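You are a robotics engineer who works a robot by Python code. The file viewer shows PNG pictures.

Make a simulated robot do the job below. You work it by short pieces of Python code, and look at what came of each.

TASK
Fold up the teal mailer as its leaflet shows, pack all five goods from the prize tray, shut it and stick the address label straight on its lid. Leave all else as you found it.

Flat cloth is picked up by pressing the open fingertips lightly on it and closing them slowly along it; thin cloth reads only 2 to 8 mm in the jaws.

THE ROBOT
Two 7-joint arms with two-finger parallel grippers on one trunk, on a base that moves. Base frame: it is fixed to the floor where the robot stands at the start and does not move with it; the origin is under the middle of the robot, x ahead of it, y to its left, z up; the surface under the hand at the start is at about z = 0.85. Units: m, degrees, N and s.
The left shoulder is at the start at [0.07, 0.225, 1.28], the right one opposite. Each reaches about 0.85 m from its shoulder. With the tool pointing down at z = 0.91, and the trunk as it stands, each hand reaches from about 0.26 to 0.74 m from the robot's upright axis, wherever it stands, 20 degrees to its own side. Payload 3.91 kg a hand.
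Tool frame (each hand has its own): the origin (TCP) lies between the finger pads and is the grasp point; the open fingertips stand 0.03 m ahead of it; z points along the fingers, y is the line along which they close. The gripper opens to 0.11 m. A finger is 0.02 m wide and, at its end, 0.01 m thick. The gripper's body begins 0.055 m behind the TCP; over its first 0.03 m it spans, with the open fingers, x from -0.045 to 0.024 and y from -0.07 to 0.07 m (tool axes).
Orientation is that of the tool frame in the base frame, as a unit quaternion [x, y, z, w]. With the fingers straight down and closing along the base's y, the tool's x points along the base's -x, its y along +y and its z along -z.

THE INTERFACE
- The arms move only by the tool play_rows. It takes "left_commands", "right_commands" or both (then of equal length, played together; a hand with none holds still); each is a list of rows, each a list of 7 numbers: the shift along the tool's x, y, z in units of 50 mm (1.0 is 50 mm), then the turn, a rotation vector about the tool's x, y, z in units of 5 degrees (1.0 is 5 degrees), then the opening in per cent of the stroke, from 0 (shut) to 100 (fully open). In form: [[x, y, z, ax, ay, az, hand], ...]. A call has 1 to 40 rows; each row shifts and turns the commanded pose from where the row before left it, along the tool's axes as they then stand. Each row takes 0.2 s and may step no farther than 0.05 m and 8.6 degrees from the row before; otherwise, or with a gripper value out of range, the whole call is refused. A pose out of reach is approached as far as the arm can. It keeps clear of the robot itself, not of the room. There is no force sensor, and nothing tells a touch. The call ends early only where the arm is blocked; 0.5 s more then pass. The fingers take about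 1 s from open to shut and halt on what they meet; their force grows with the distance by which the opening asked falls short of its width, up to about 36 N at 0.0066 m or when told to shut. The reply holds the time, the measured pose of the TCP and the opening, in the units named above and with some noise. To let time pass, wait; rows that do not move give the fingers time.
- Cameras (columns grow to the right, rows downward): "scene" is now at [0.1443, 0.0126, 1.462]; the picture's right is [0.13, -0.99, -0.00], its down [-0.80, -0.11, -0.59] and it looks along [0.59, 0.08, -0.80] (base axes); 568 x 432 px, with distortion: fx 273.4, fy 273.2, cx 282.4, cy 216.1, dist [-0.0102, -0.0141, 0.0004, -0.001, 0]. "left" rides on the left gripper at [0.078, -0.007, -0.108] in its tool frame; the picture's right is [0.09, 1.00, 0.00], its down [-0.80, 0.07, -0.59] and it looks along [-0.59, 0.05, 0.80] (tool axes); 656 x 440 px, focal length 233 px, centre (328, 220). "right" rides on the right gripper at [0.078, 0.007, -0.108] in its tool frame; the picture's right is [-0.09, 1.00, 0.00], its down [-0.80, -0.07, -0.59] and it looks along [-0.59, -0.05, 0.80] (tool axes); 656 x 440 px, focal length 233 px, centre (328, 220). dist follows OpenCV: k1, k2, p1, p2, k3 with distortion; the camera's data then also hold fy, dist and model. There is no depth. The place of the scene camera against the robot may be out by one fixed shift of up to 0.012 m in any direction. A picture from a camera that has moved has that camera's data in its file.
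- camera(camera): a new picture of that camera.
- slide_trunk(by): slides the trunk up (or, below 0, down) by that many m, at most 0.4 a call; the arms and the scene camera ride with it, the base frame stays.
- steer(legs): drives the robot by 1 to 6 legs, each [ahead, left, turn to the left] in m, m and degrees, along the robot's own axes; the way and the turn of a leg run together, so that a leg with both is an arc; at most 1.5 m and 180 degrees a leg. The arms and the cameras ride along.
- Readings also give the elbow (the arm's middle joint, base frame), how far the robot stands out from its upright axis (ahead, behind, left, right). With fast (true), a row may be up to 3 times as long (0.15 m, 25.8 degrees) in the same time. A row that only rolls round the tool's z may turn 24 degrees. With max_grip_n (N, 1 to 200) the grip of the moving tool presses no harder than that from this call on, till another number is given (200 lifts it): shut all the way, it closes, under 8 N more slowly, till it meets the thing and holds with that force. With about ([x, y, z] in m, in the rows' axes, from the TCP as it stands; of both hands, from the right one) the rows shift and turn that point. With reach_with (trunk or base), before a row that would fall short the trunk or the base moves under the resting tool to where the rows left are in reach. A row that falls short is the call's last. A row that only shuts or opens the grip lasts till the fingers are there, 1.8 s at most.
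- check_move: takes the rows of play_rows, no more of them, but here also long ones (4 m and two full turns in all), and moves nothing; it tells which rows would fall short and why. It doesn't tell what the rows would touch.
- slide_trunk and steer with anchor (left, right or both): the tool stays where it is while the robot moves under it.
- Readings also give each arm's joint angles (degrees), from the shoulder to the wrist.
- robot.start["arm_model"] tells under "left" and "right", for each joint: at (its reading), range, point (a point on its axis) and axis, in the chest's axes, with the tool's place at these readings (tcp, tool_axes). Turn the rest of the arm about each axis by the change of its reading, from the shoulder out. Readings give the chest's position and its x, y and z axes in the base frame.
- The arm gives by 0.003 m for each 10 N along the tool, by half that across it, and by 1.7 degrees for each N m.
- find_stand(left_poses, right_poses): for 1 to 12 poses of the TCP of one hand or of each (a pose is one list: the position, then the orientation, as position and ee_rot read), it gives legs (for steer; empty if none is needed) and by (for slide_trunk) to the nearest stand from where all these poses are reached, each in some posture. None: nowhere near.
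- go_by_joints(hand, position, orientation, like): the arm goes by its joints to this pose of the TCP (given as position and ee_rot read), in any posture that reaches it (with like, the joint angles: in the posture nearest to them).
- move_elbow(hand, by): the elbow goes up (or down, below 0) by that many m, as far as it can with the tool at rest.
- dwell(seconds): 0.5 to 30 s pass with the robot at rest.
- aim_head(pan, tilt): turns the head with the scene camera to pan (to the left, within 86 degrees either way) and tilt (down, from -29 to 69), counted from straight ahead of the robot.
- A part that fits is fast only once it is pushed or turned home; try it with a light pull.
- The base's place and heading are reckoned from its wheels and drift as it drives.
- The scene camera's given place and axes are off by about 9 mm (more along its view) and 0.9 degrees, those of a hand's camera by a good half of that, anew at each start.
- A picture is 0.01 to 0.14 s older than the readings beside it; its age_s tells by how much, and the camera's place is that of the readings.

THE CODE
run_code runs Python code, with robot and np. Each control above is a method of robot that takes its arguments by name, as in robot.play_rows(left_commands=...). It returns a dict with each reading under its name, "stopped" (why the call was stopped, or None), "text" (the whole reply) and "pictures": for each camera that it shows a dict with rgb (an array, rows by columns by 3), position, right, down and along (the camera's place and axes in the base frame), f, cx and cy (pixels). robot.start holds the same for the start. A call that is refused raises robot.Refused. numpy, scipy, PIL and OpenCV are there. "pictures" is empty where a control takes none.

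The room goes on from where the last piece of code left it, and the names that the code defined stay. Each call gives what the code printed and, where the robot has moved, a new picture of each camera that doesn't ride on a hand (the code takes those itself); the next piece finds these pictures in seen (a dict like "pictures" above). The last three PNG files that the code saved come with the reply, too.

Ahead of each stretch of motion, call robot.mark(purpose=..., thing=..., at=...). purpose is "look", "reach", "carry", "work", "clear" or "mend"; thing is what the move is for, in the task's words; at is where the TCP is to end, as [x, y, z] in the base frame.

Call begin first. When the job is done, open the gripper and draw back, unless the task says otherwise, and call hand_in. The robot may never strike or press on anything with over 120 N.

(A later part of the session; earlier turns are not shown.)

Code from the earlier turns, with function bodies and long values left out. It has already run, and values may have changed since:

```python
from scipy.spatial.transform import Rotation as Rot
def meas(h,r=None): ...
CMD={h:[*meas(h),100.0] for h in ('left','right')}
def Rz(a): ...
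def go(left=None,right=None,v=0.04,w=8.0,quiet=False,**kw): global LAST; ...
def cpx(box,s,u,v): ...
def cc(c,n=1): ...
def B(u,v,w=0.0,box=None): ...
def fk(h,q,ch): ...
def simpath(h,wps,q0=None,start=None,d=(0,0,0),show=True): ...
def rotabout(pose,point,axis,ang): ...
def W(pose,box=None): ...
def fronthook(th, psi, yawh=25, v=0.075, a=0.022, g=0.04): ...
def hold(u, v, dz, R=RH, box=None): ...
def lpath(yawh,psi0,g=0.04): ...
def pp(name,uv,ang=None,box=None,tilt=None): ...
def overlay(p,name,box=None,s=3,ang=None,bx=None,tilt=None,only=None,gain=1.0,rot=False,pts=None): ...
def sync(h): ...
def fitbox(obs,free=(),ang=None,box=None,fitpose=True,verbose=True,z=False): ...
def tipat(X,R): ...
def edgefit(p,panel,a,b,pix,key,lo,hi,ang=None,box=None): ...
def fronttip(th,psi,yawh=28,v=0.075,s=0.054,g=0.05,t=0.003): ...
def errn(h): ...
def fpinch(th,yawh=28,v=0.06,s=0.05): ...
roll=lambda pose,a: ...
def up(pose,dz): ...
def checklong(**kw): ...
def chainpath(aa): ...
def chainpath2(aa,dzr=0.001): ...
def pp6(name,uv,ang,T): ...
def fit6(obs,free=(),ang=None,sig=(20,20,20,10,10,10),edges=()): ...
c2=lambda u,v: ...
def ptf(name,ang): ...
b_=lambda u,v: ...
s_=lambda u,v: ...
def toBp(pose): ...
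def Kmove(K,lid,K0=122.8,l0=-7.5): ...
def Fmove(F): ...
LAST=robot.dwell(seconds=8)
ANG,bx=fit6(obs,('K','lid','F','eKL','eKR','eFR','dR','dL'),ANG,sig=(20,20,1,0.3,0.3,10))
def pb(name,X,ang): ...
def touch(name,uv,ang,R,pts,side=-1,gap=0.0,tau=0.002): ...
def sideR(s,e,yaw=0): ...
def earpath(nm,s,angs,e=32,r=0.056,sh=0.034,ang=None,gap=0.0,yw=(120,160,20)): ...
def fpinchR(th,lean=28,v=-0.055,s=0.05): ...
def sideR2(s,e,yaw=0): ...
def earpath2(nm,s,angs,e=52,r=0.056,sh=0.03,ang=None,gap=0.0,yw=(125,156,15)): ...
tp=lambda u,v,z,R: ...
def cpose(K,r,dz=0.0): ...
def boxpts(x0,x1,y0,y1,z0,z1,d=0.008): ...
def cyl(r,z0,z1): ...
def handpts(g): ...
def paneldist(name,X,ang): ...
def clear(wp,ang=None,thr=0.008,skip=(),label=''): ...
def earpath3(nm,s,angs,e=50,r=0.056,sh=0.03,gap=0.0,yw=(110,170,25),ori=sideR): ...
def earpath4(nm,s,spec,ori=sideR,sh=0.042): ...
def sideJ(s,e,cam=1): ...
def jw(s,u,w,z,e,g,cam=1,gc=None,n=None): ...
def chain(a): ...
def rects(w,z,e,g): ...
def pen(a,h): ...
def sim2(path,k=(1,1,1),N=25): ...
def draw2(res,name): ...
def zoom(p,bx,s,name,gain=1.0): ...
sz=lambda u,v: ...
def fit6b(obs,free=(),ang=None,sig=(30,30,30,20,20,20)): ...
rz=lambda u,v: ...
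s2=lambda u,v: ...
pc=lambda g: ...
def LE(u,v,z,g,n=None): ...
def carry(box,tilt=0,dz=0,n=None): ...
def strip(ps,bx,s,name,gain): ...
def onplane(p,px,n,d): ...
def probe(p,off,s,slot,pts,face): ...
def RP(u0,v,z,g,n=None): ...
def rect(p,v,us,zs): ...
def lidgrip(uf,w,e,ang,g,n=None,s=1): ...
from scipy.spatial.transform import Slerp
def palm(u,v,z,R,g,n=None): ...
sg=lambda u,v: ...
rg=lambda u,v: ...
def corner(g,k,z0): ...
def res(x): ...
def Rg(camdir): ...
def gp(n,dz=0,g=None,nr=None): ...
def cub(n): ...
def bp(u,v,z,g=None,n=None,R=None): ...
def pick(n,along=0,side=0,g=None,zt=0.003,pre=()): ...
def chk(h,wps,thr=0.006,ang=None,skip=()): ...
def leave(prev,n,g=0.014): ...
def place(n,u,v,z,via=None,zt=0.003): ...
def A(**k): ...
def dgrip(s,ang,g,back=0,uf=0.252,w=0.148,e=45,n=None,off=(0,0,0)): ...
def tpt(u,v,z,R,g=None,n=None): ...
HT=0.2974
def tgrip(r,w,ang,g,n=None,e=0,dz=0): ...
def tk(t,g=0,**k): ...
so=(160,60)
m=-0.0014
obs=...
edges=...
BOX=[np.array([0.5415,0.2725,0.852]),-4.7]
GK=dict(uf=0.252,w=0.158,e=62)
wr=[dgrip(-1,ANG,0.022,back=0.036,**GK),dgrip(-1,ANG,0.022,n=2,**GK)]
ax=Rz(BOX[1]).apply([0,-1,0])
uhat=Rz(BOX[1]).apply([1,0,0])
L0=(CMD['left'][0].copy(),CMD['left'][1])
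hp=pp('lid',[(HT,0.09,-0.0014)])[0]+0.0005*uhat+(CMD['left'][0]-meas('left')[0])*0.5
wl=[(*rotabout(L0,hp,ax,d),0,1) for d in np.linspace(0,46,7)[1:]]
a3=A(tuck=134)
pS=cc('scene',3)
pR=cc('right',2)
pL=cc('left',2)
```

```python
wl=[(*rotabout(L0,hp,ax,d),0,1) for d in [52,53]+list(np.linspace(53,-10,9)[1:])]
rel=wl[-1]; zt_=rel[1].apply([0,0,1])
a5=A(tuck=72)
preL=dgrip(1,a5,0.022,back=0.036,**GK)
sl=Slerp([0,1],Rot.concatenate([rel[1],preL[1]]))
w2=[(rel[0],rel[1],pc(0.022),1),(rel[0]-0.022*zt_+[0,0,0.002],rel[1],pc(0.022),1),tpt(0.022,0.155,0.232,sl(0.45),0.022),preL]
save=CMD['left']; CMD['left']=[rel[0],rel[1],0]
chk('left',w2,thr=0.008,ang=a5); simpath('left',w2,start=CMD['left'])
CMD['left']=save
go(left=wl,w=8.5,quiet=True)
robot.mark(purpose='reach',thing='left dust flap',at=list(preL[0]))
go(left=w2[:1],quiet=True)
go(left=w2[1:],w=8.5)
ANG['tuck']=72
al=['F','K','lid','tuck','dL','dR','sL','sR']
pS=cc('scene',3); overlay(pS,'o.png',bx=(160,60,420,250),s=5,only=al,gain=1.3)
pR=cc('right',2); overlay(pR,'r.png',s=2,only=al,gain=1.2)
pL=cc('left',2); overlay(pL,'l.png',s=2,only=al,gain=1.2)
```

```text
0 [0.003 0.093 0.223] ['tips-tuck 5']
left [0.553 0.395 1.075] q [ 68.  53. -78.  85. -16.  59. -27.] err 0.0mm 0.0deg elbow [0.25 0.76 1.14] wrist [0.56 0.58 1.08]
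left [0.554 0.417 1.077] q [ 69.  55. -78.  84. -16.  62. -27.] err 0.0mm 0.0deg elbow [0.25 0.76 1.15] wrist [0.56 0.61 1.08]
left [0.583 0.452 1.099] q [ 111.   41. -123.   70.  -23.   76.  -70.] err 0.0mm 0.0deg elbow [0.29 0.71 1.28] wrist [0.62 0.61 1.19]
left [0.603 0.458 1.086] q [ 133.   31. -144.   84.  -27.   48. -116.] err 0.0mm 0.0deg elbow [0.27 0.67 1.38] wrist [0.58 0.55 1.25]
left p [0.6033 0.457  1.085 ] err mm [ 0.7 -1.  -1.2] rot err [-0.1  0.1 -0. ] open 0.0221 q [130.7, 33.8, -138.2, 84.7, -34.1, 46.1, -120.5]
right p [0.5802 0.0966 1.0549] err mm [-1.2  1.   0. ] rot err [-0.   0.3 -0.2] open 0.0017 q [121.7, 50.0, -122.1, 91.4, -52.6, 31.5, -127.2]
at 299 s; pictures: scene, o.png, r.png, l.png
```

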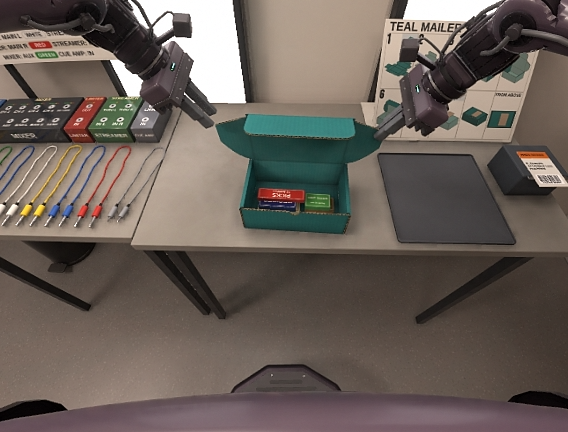

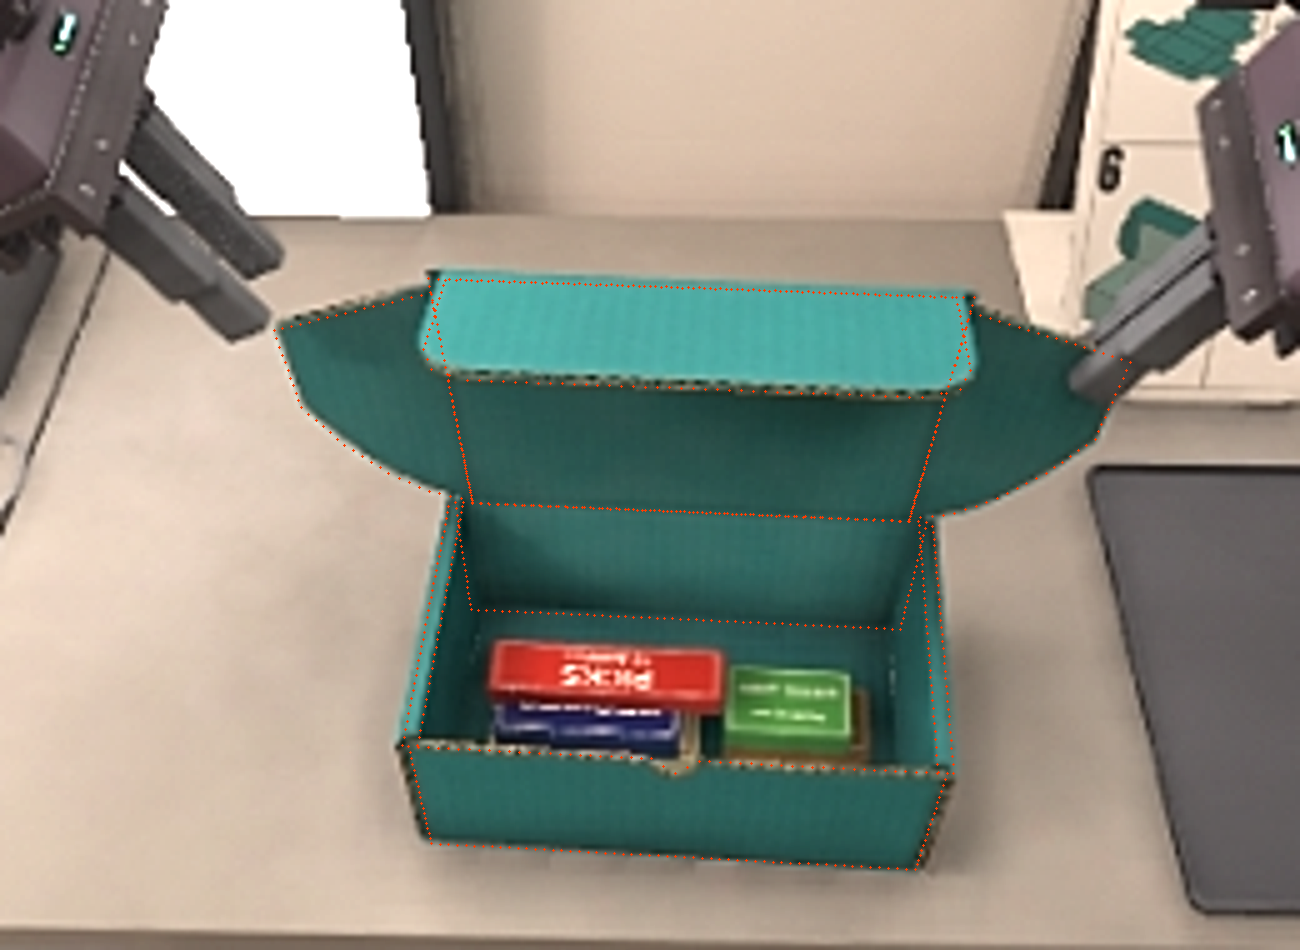

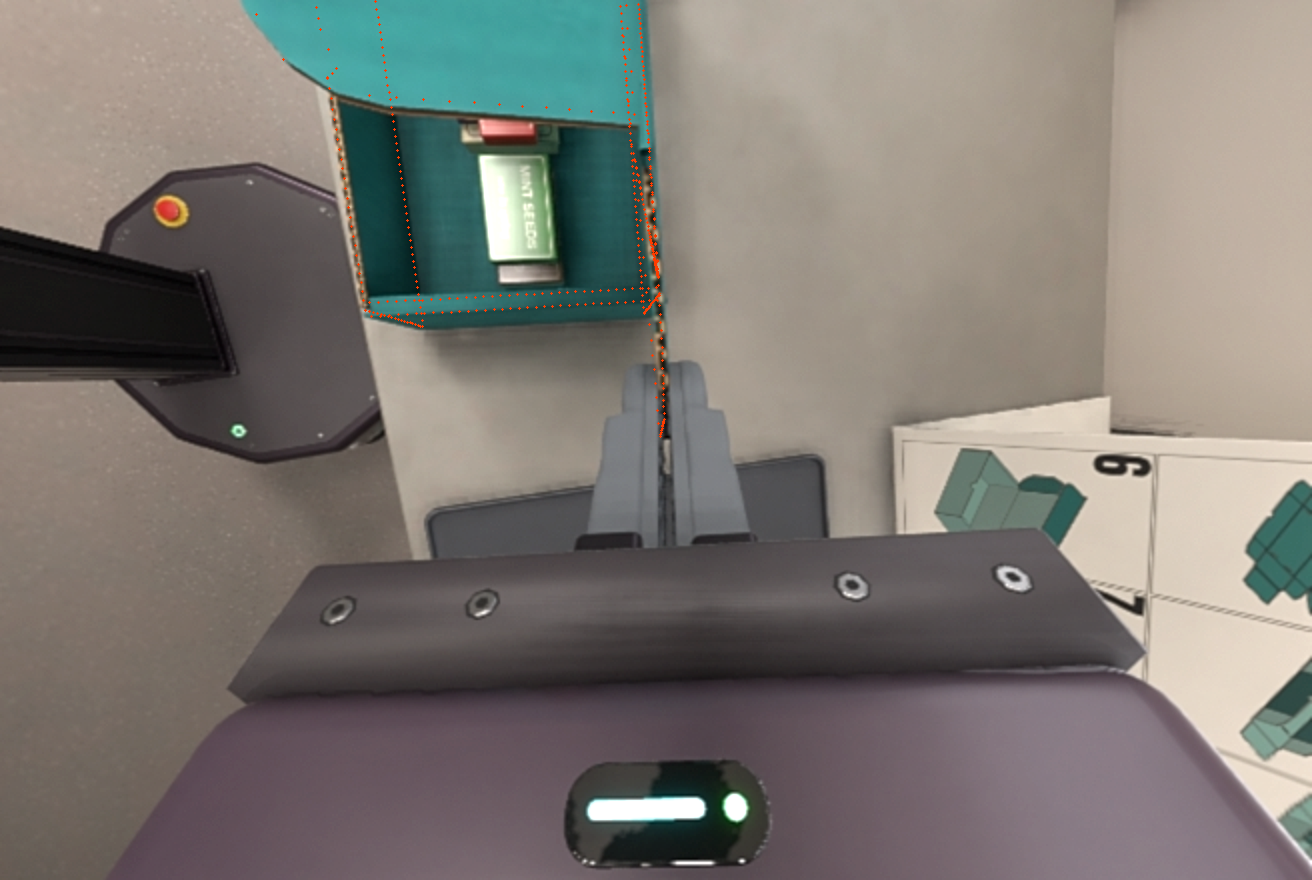

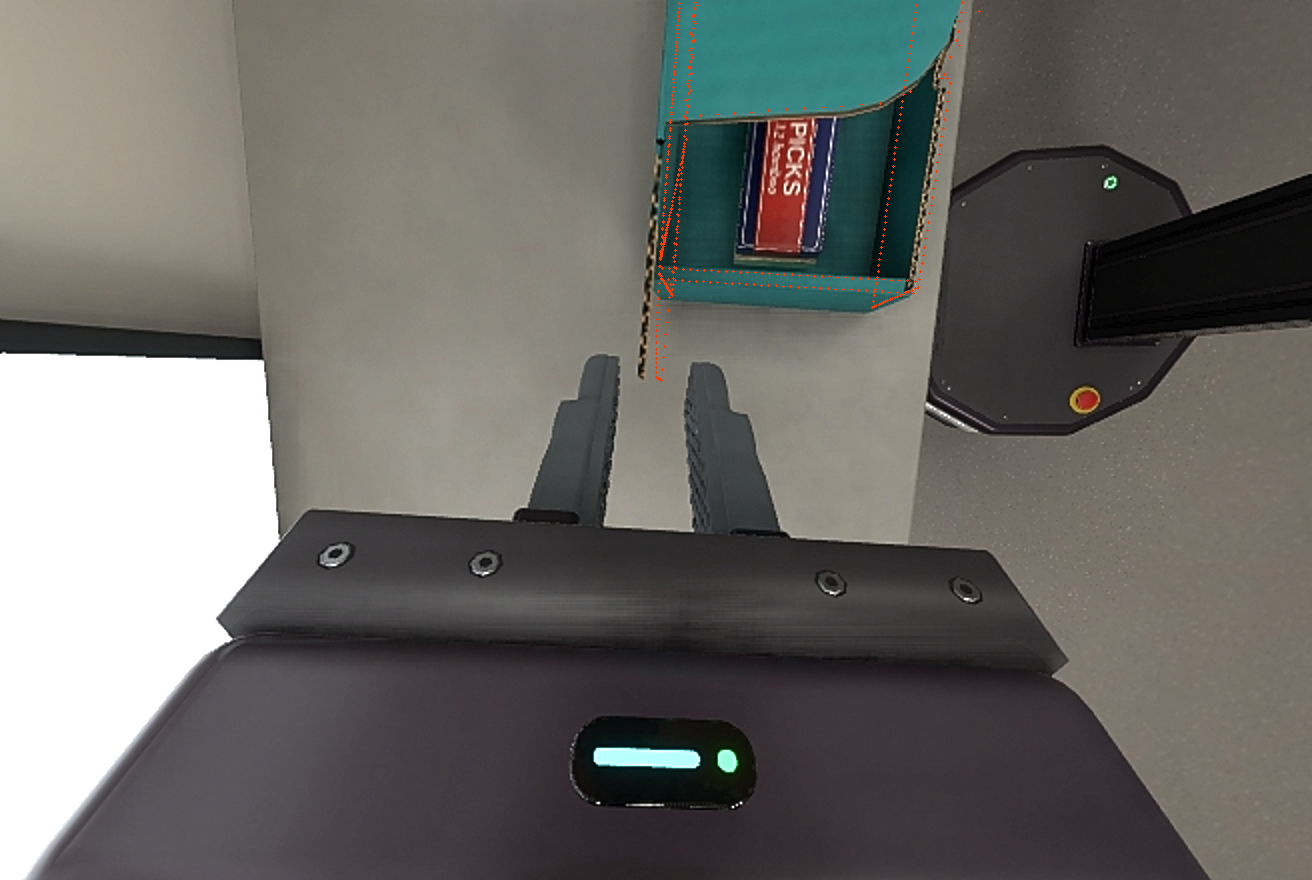

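```python
pS=cc('scene',5); pR=cc('right',5); pL=cc('left',5)
obs=[(pS,'F',(-0.152,0.1125,m),cpx(so,5,406,745)),(pS,'F',(-0.152,-0.1125,m),cpx(so,5,946,772)),
(pS,'F',(-0.074,0.1125,-0.0028),cpx(so,5,426,840)),(pS,'F',(-0.074,-0.1125,-0.0028),cpx(so,5,922,869)),
(pS,'lid',(HT,0.104,m),cpx(so,5,429,273)),(pS,'lid',(HT,-0.104,m),cpx(so,5,973,296)),(pS,'dL',(0.266,0.172,m),cpx(so,5,275,328)),
(pR,'F',(-0.152,-0.1125,m),c2(366,312)),(pR,'dR',(0.266,-0.172,m),c2(666,436)),(pR,'lid',(HT,-0.104,m),c2(645,153)),
(pL,'dL',(0.266,0.172,m),c2(641,378)),(pL,'F',(-0.152,0.1125,m),c2(909,290)),(pL,'lid',(HT,0.104,m),c2(660,142))]
a4,bx4=fit6(obs,free=('lid','K','F'),ang=ANG)
a4,bx4=fit6(obs,free=('lid',),ang=ANG,sig=(20,20,0.5,0.1,0.1,10))
zoom(pL,(300,40,490,200),6,'l.png',1.6); zoom(pR,(150,40,350,230),6,'r.png',1.3)
```

```text
c [0.546  0.2716 0.8493] roll,pitch [-0.2  0.7] yaw -5.7 {'lid': 8.4, 'K': 92.0, 'F': 88.3} res [0.4, -0.6, -0.5, 0.7, 1.0, -0.2, -1.9, 0.4, 0.7, 0.4, 0.1, 0.4, 1.3, -0.5, -0.1, -2.2, -0.1, 0.2, 0.9, -0.5, 0.1, -1.2, -0.1, -0.3, 1.1, 0.3]
c [0.545  0.2725 0.8505] roll,pitch [-0.  0.] yaw -5.6 {'lid': 9.9} res [0.1, -0.9, -0.7, 0.5, 0.6, 0.0, -2.1, 0.7, 0.5, -0.4, 0.2, -0.2, 0.9, -1.4, 0.3, -2.6, 0.0, 0.2, 0.3, -2.4, 0.2, -0.8, -0.1, -0.1, 1.7, -1.4]
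at 299 s; pictures: l.png, r.png
```

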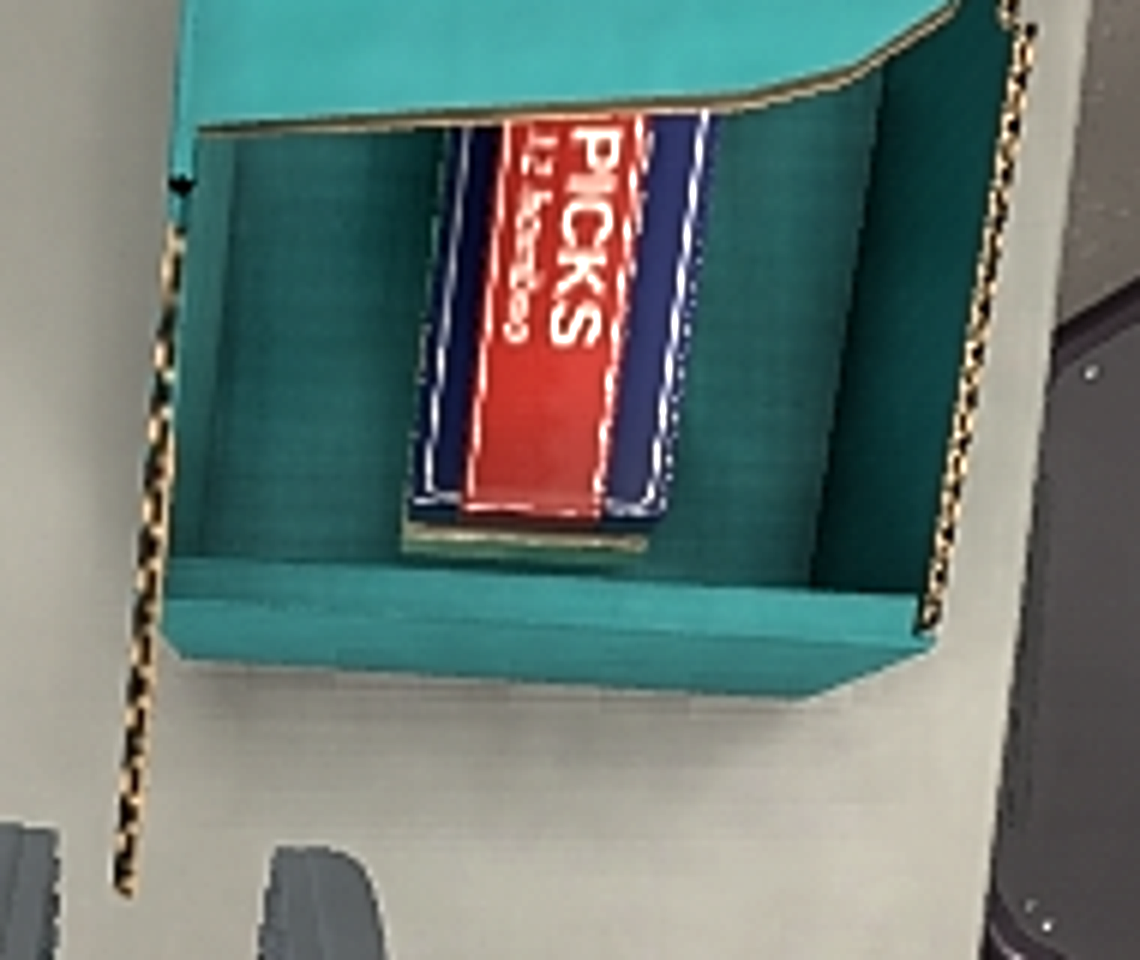

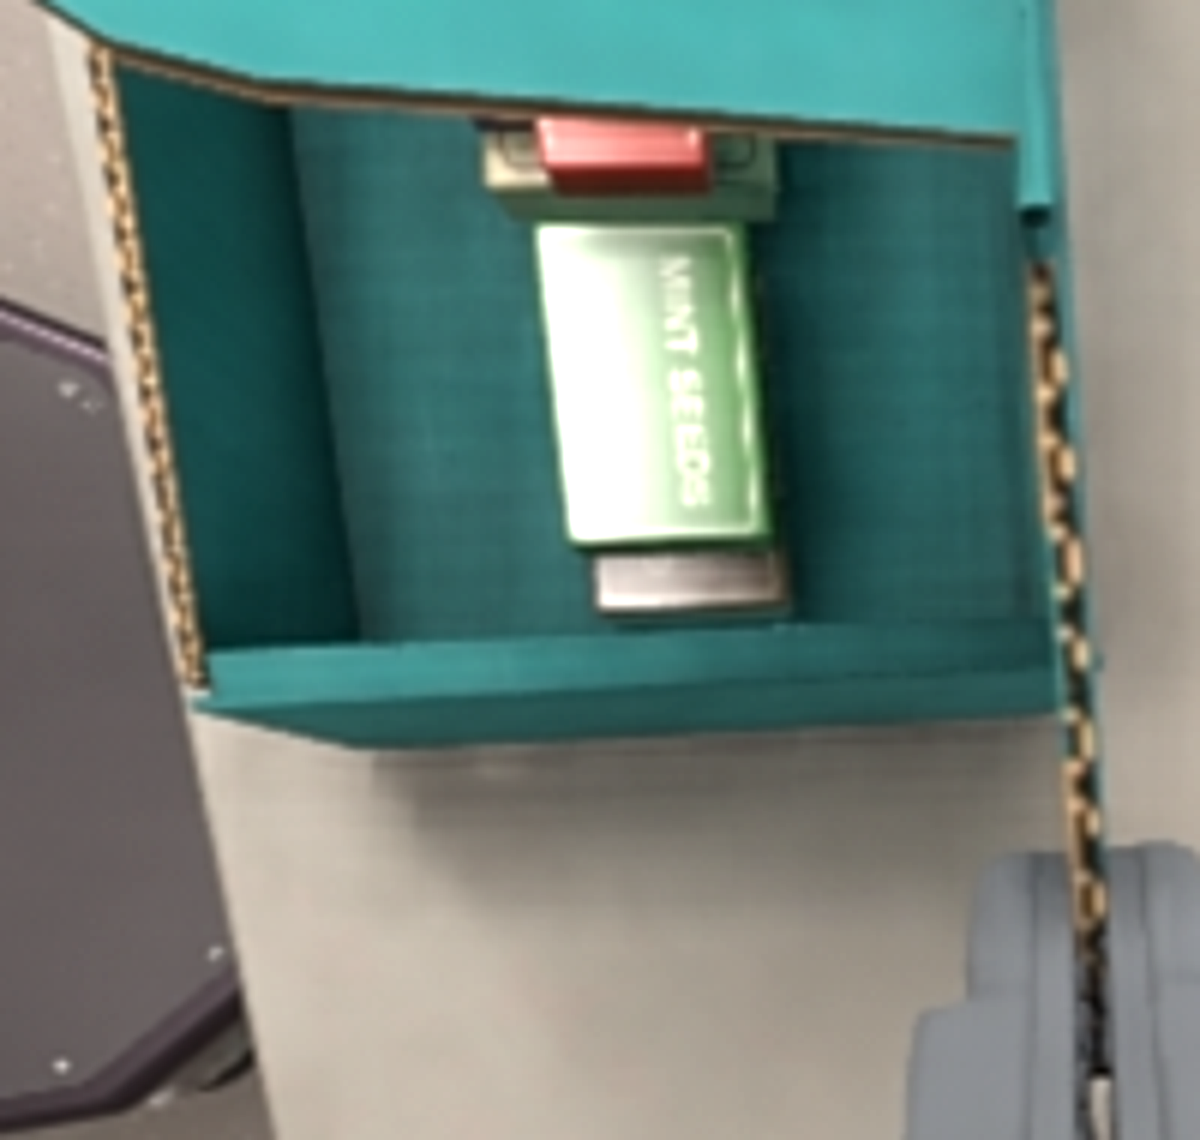

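```python
BOX=[np.array([0.545,0.2725,0.8515]),-5.6]; ANG.update(lid=9.9,K=90.2,F=89.5)
sync('left')
gL=dgrip(1,ANG,0.022,n=2,**GK)
robot.mark(purpose='reach',thing='left dust flap',at=list(gL[0]))
go(left=[gL,(None,None,0,1)],max_grip_n=14)
pL=cc('left',3); overlay(pL,'l.png',s=2,only=al,gain=1.2)
def Tpan(nm,ang):
    R,t=ptf(nm,ang); return B(*t),Rz(BOX[1])*Rot.from_matrix(R)
def ride(nm,pose,a0,a1):
    t0,R0=Tpan(nm,a0); t1,R1=Tpan(nm,a1); Q=R1*R0.inv()
    return t1+Q.apply(np.array(pose[0])-t0),Q*pose[1]
a0=dict(ANG)
P0={h:((meas(h)[0]+CMD[h][0])/2,CMD[h][1]) for h in ('left','right')}; OFF={h:CMD[h][0]-P0[h][0] for h in P0}
for h,nm in (('left','dL'),('right','dR')):
    t,R=Tpan(nm,a0); print(h,'tip in flap',np.round(R.inv().apply(P0[h][0]+P0[h][1].apply([0,0,0.032])-t),4))
def fl(h,d,l):
    p_,R_=ride('dL' if h=='left' else 'dR',P0[h],a0,A(dL=d,dR=d,lid=l)); return (p_+OFF[h],R_,0,1)
seq=[(d,9.9+d/97*2) for d in np.linspace(0,97,13)[1:]]+[(97,l) for l in (17,22,27,32,36)]
for h in P0:
    simpath(h,[fl(h,*s_) for s_ in seq[3::4]+seq[-1:]])
    for s_ in seq[9::3]: clear(fl(h,*s_),A(dL=s_[0],dR=s_[0],lid=s_[1]),thr=0.02,skip=('dL','dR'),label=str(np.round(s_)))
r=checklong(left=[fl('left',*s_) for s_ in seq],right=[fl('right',*s_) for s_ in seq])
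```

```text
left p [0.6122 0.4388 1.0544] err mm [-0.7 -0.9  0. ] rot err [0.1 0.2 0. ] open 0.0022 q [122.5, 32.8, -131.0, 81.3, -38.9, 42.2, -124.9]
right p [0.5804 0.0965 1.055 ] err mm [-1.   0.9  0.1] rot err [-0.   0.3 -0.2] open 0.0017 q [121.7, 50.0, -122.1, 91.4, -52.6, 31.5, -127.2]
left tip in flap [ 0.2521  0.1575 -0.0011]
right tip in flap [ 0.2523 -0.157  -0.0029]
left [0.575 0.433 1.047] q [ 122.   47. -123.  103.  -40.   14.  -93.] err 0.0mm 0.0deg elbow [0.26 0.73 1.32] wrist [0.5  0.52 1.2 ]
left [0.546 0.407 1.042] q [ 121.   44. -119.  116.  -48.  -11.  -52.] err 0.0mm 0.0deg elbow [0.27 0.72 1.32] wrist [0.44 0.46 1.19]
left [0.535 0.37  1.039] q [ 118.   25. -113.  113.  -67.  -21.   -2.] err 0.0mm 0.0deg elbow [0.32 0.64 1.34] wrist [0.41 0.37 1.18]
left [0.503 0.373 1.   ] q [ 113.   19. -122.  124.  -71.  -54.   19.] err 0.1mm 0.0deg elbow [0.34 0.61 1.31] wrist [0.34 0.38 1.1 ]
left [0.498 0.373 0.991] q [ 110.   16. -124.  124.  -77.  -61.   27.] err 0.1mm 0.0deg elbow [0.35 0.59 1.3 ] wrist [0.33 0.38 1.07]
[81. 12.] [0.001 0.113 0.165] ['shanks-tuck 15']
[97 17] [-0.008  0.098  0.158] ['body-tuck 17', 'shanks-tuck 6']
[97 32] [-0.026  0.098  0.134] ['body-tuck 17', 'shanks-tuck 6']
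right [0.545 0.109 1.048] q [ 120.   61. -117.  112.  -50.    5.  -91.] err 0.0mm 0.0deg elbow [ 0.22 -0.18  1.29] wrist [0.46 0.04 1.2 ]
right [0.521 0.139 1.042] q [ 119.   54. -114.  124.  -58.  -18.  -46.] err 0.0mm 0.0deg elbow [ 0.24 -0.16  1.3 ] wrist [0.41 0.11 1.19]
right [0.517 0.177 1.039] q [ 117.   31. -111.  119.  -78.  -23.    8.] err 0.0mm 0.0deg elbow [ 0.31 -0.06  1.33] wrist [0.4  0.2  1.18]
right [0.484 0.18  1.001] q [ 121.    8. -132.  128.  -81.  -45.   48.] err 0.1mm 0.0deg elbow [0.33 0.05 1.36] wrist [0.32 0.21 1.09]
right [0.479 0.181 0.992] q [ 124.   -5. -139.  128.  -81.  -45.   62.] err 0.2mm 0.0deg elbow [0.33 0.11 1.37] wrist [0.31 0.21 1.07]
[81. 12.] [ 0.002 -0.115  0.166] ['shanks-tuck 15']
[97 17] [-0.007 -0.099  0.158] ['body-tuck 17', 'shanks-tuck 6']
[97 32] [-0.026 -0.099  0.134] ['body-tuck 17', 'shanks-tuck 6']
every row is in reach
at 301 s; pictures: scene, l.png
```

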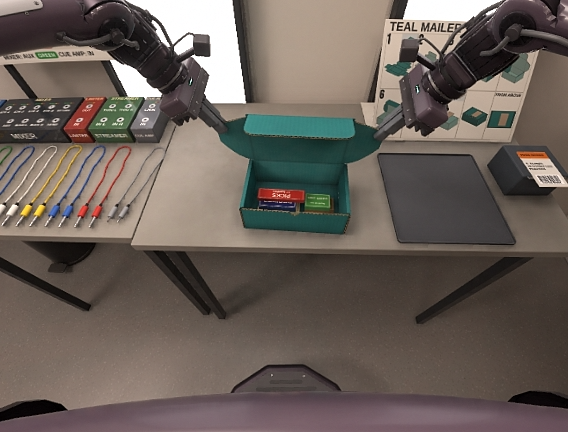

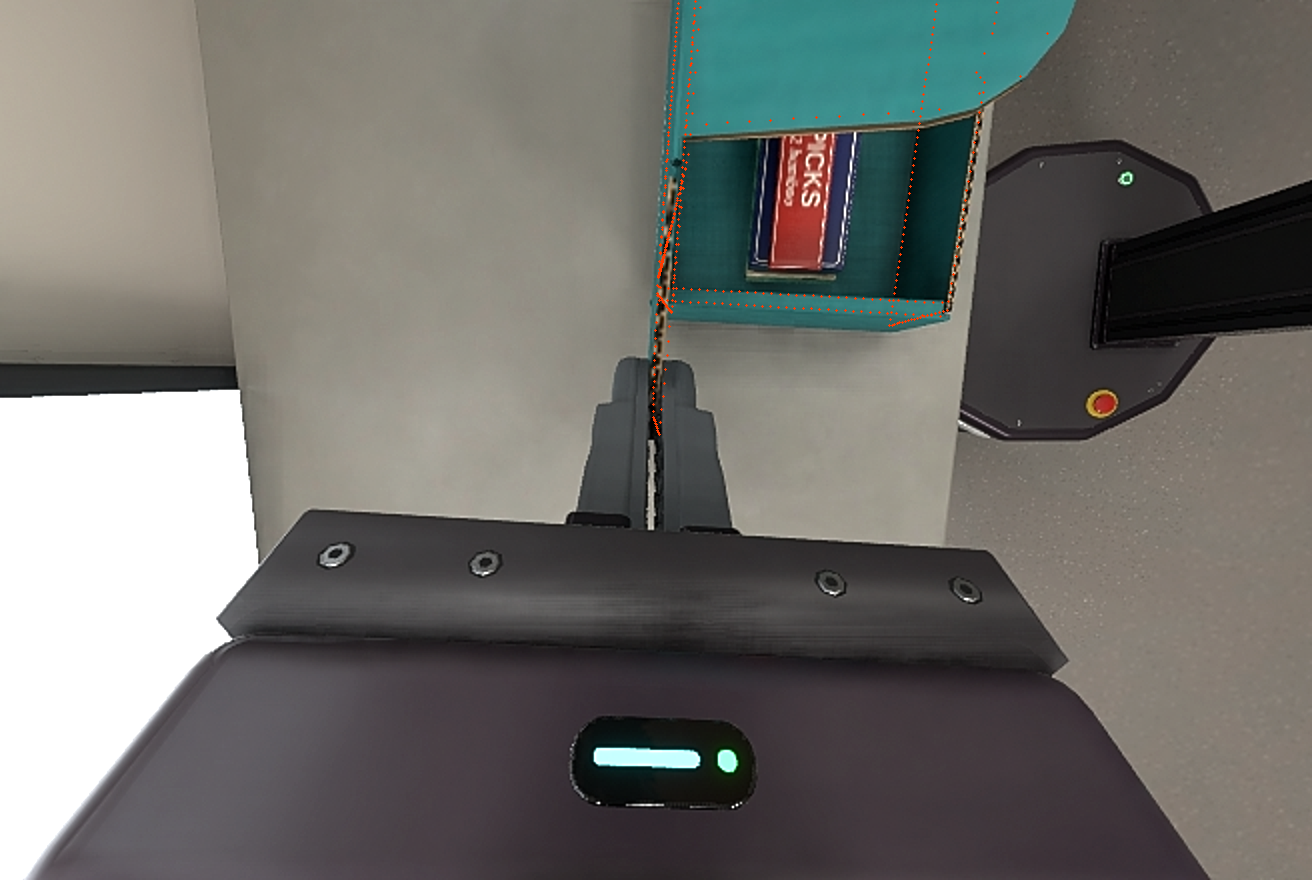

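```python
uhat=Rz(BOX[1]).apply([1,0,0])
P0['right']=(P0['right'][0]-0.001*uhat,P0['right'][1]); OFF['right']=CMD['right'][0]-P0['right'][0]
s1=seq[:12]
robot.mark(purpose='work',thing="lid's dust flaps",at=list(fl('right',*s1[-1])[0]))
ok=go(left=[fl('left',*s_) for s_ in s1],right=[fl('right',*s_) for s_ in s1],w=8.5,max_grip_n=15)
a3=A(dL=97,dR=97,lid=11.9)
pS=cc('scene',3); overlay(pS,'o.png',bx=(180,60,420,250),s=5,only=al,gain=1.3,ang=a3)
pR=cc('right',2); overlay(pR,'r.png',s=2,only=al,gain=1.2,ang=a3)
pL=cc('left',2); overlay(pL,'l.png',s=2,only=al,gain=1.2,ang=a3)
```

```text
left p [0.5353 0.3718 1.0407] err mm [0.2 2.  1.4] rot err [0.1 0.  0.1] open 0.0021 q [118.4, 25.3, -112.0, 114.1, -68.9, -20.7, -1.3]
right p [0.5168 0.1781 1.0415] err mm [-0.9  0.3  1.8] rot err [-0.1  0.1 -0.3] open 0.0022 q [121.9, 29.5, -115.2, 119.9, -74.9, -20.5, 10.6]
at 304 s; pictures: scene, o.png, r.png, l.png
```

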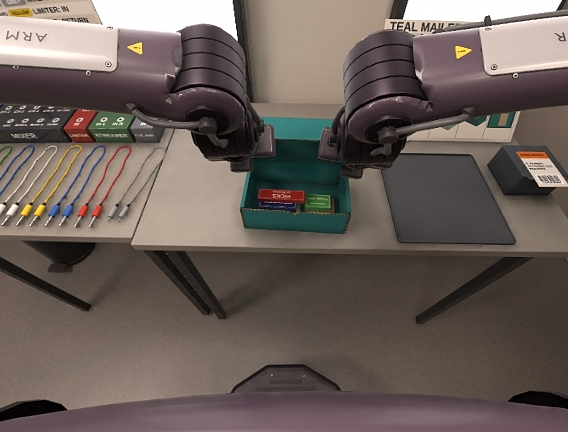

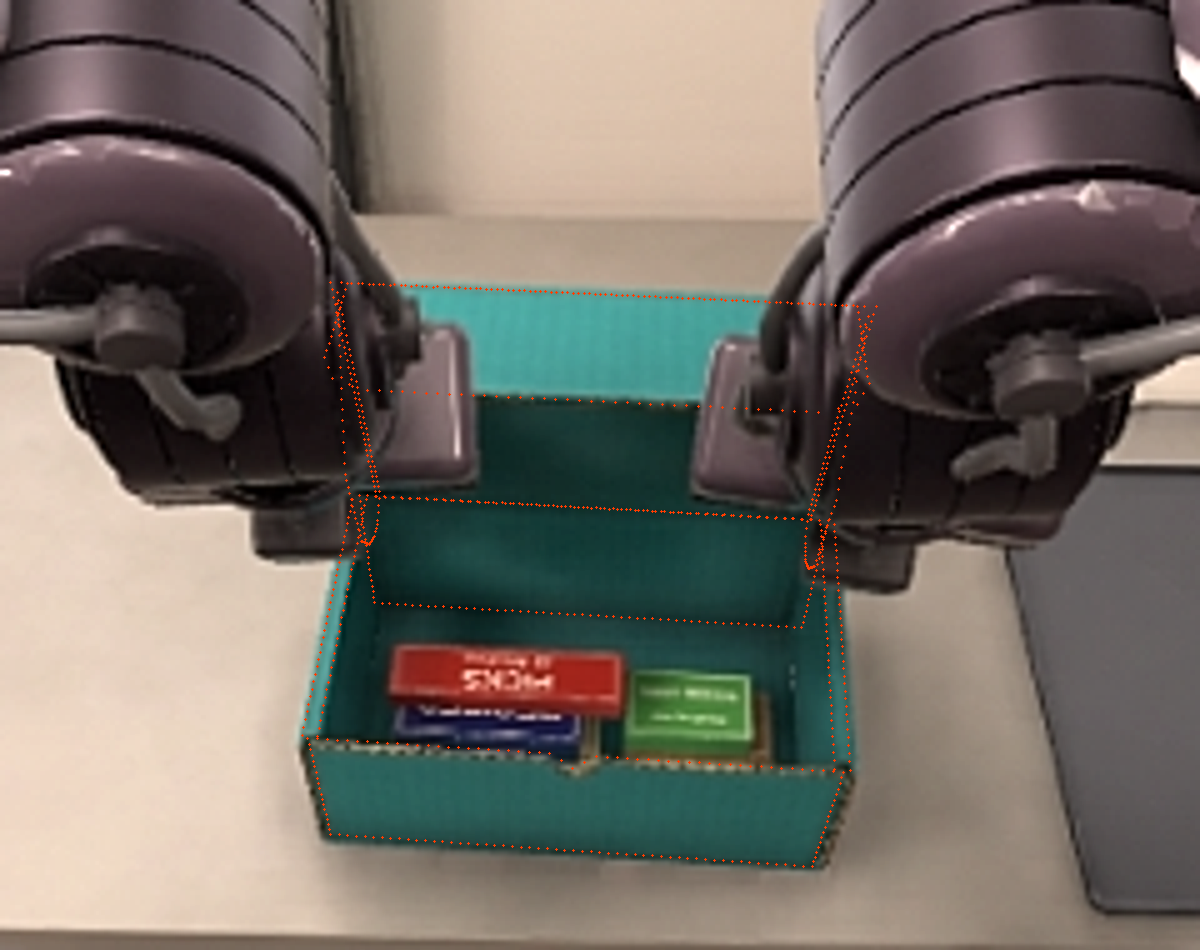

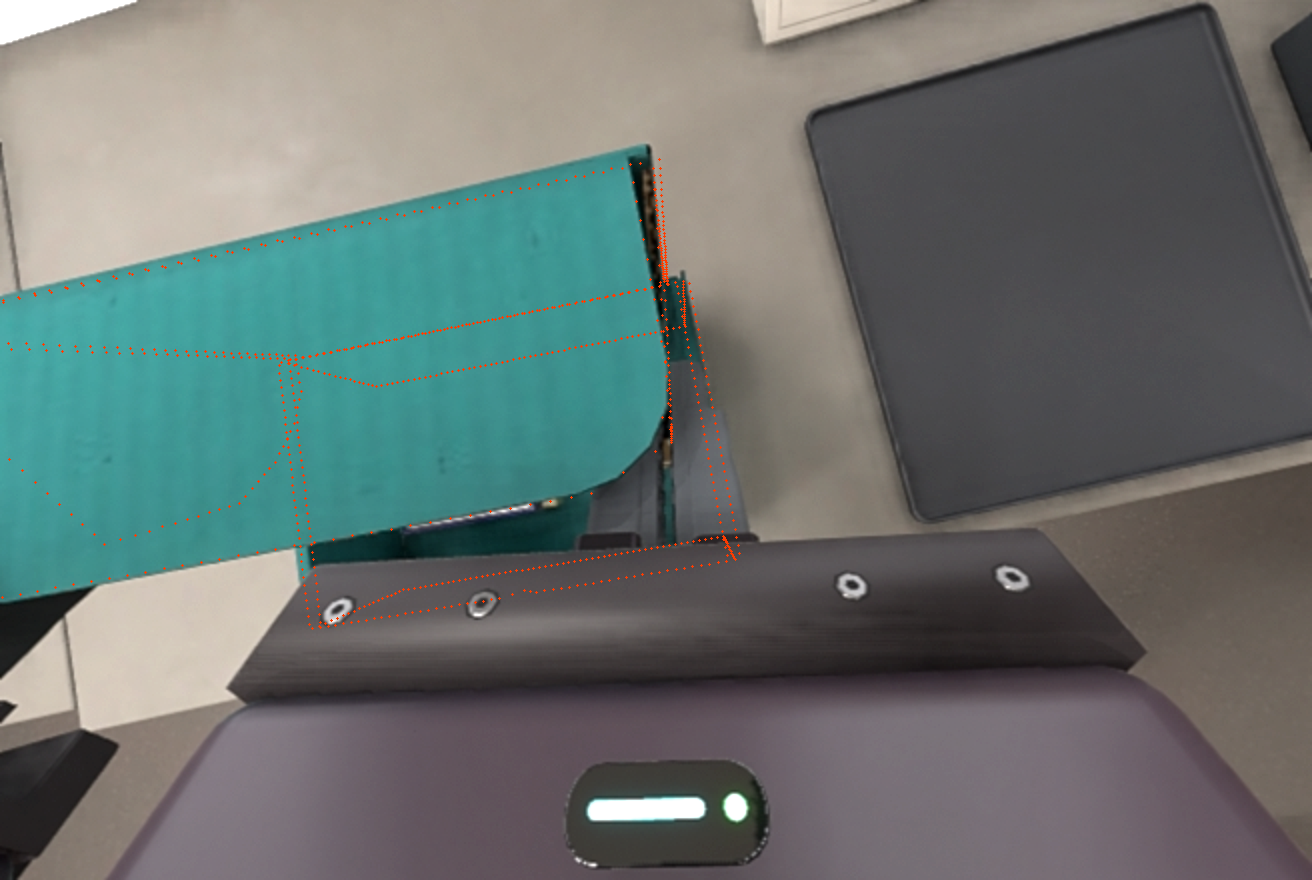

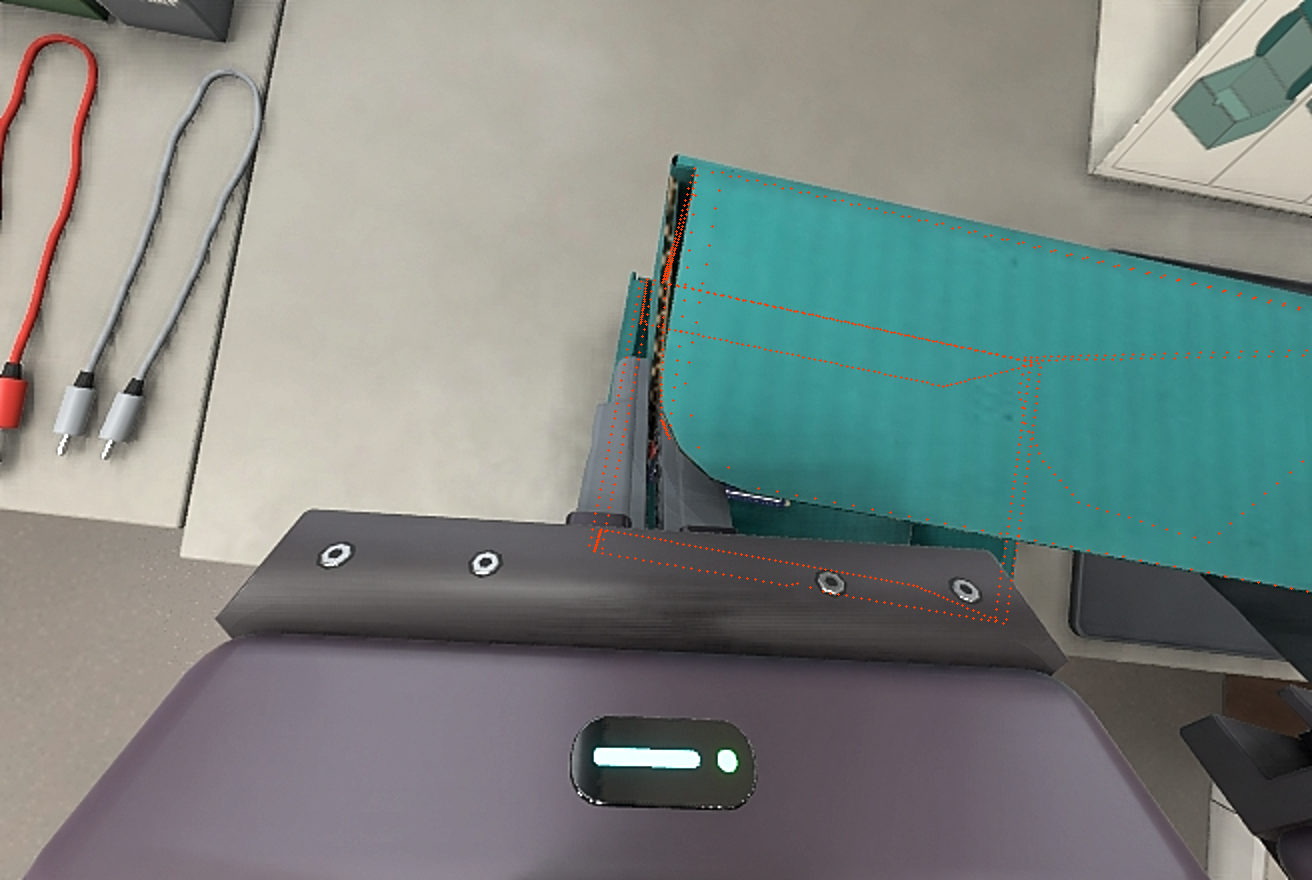

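```python
s2=[(97,l) for l in (16,20,24,28,32,35)]
robot.mark(purpose='work',thing='lid',at=list(fl('right',*s2[-1])[0]))
ok=go(left=[fl('left',*s_) for s_ in s2],right=[fl('right',*s_) for s_ in s2],w=8.5)
a3=A(dL=97,dR=97,lid=35)
pS=cc('scene',3); overlay(pS,'o.png',bx=(180,60,420,250),s=5,only=al,gain=1.3,ang=a3)
pR=cc('right',2); overlay(pR,'r.png',s=2,only=al,gain=1.2,ang=a3)
pL=cc('left',2); overlay(pL,'l.png',s=2,only=al,gain=1.2,ang=a3)
```

```text
left p [0.4986 0.3741 0.9955] err mm [-0.5  0.8  1.8] rot err [ 0.1 -0.4  0.4] open 0.0021 q [110.4, 15.3, -122.2, 124.2, -79.2, -59.0, 28.9]
right p [0.4815 0.1816 0.9943] err mm [-0.1  0.2  0.1] rot err [ 0.1 -0.2  0.1] open 0.0022 q [121.7, 1.2, -134.8, 128.8, -84.6, -46.4, 58.5]
at 306 s; pictures: scene, o.png, r.png, l.png
```

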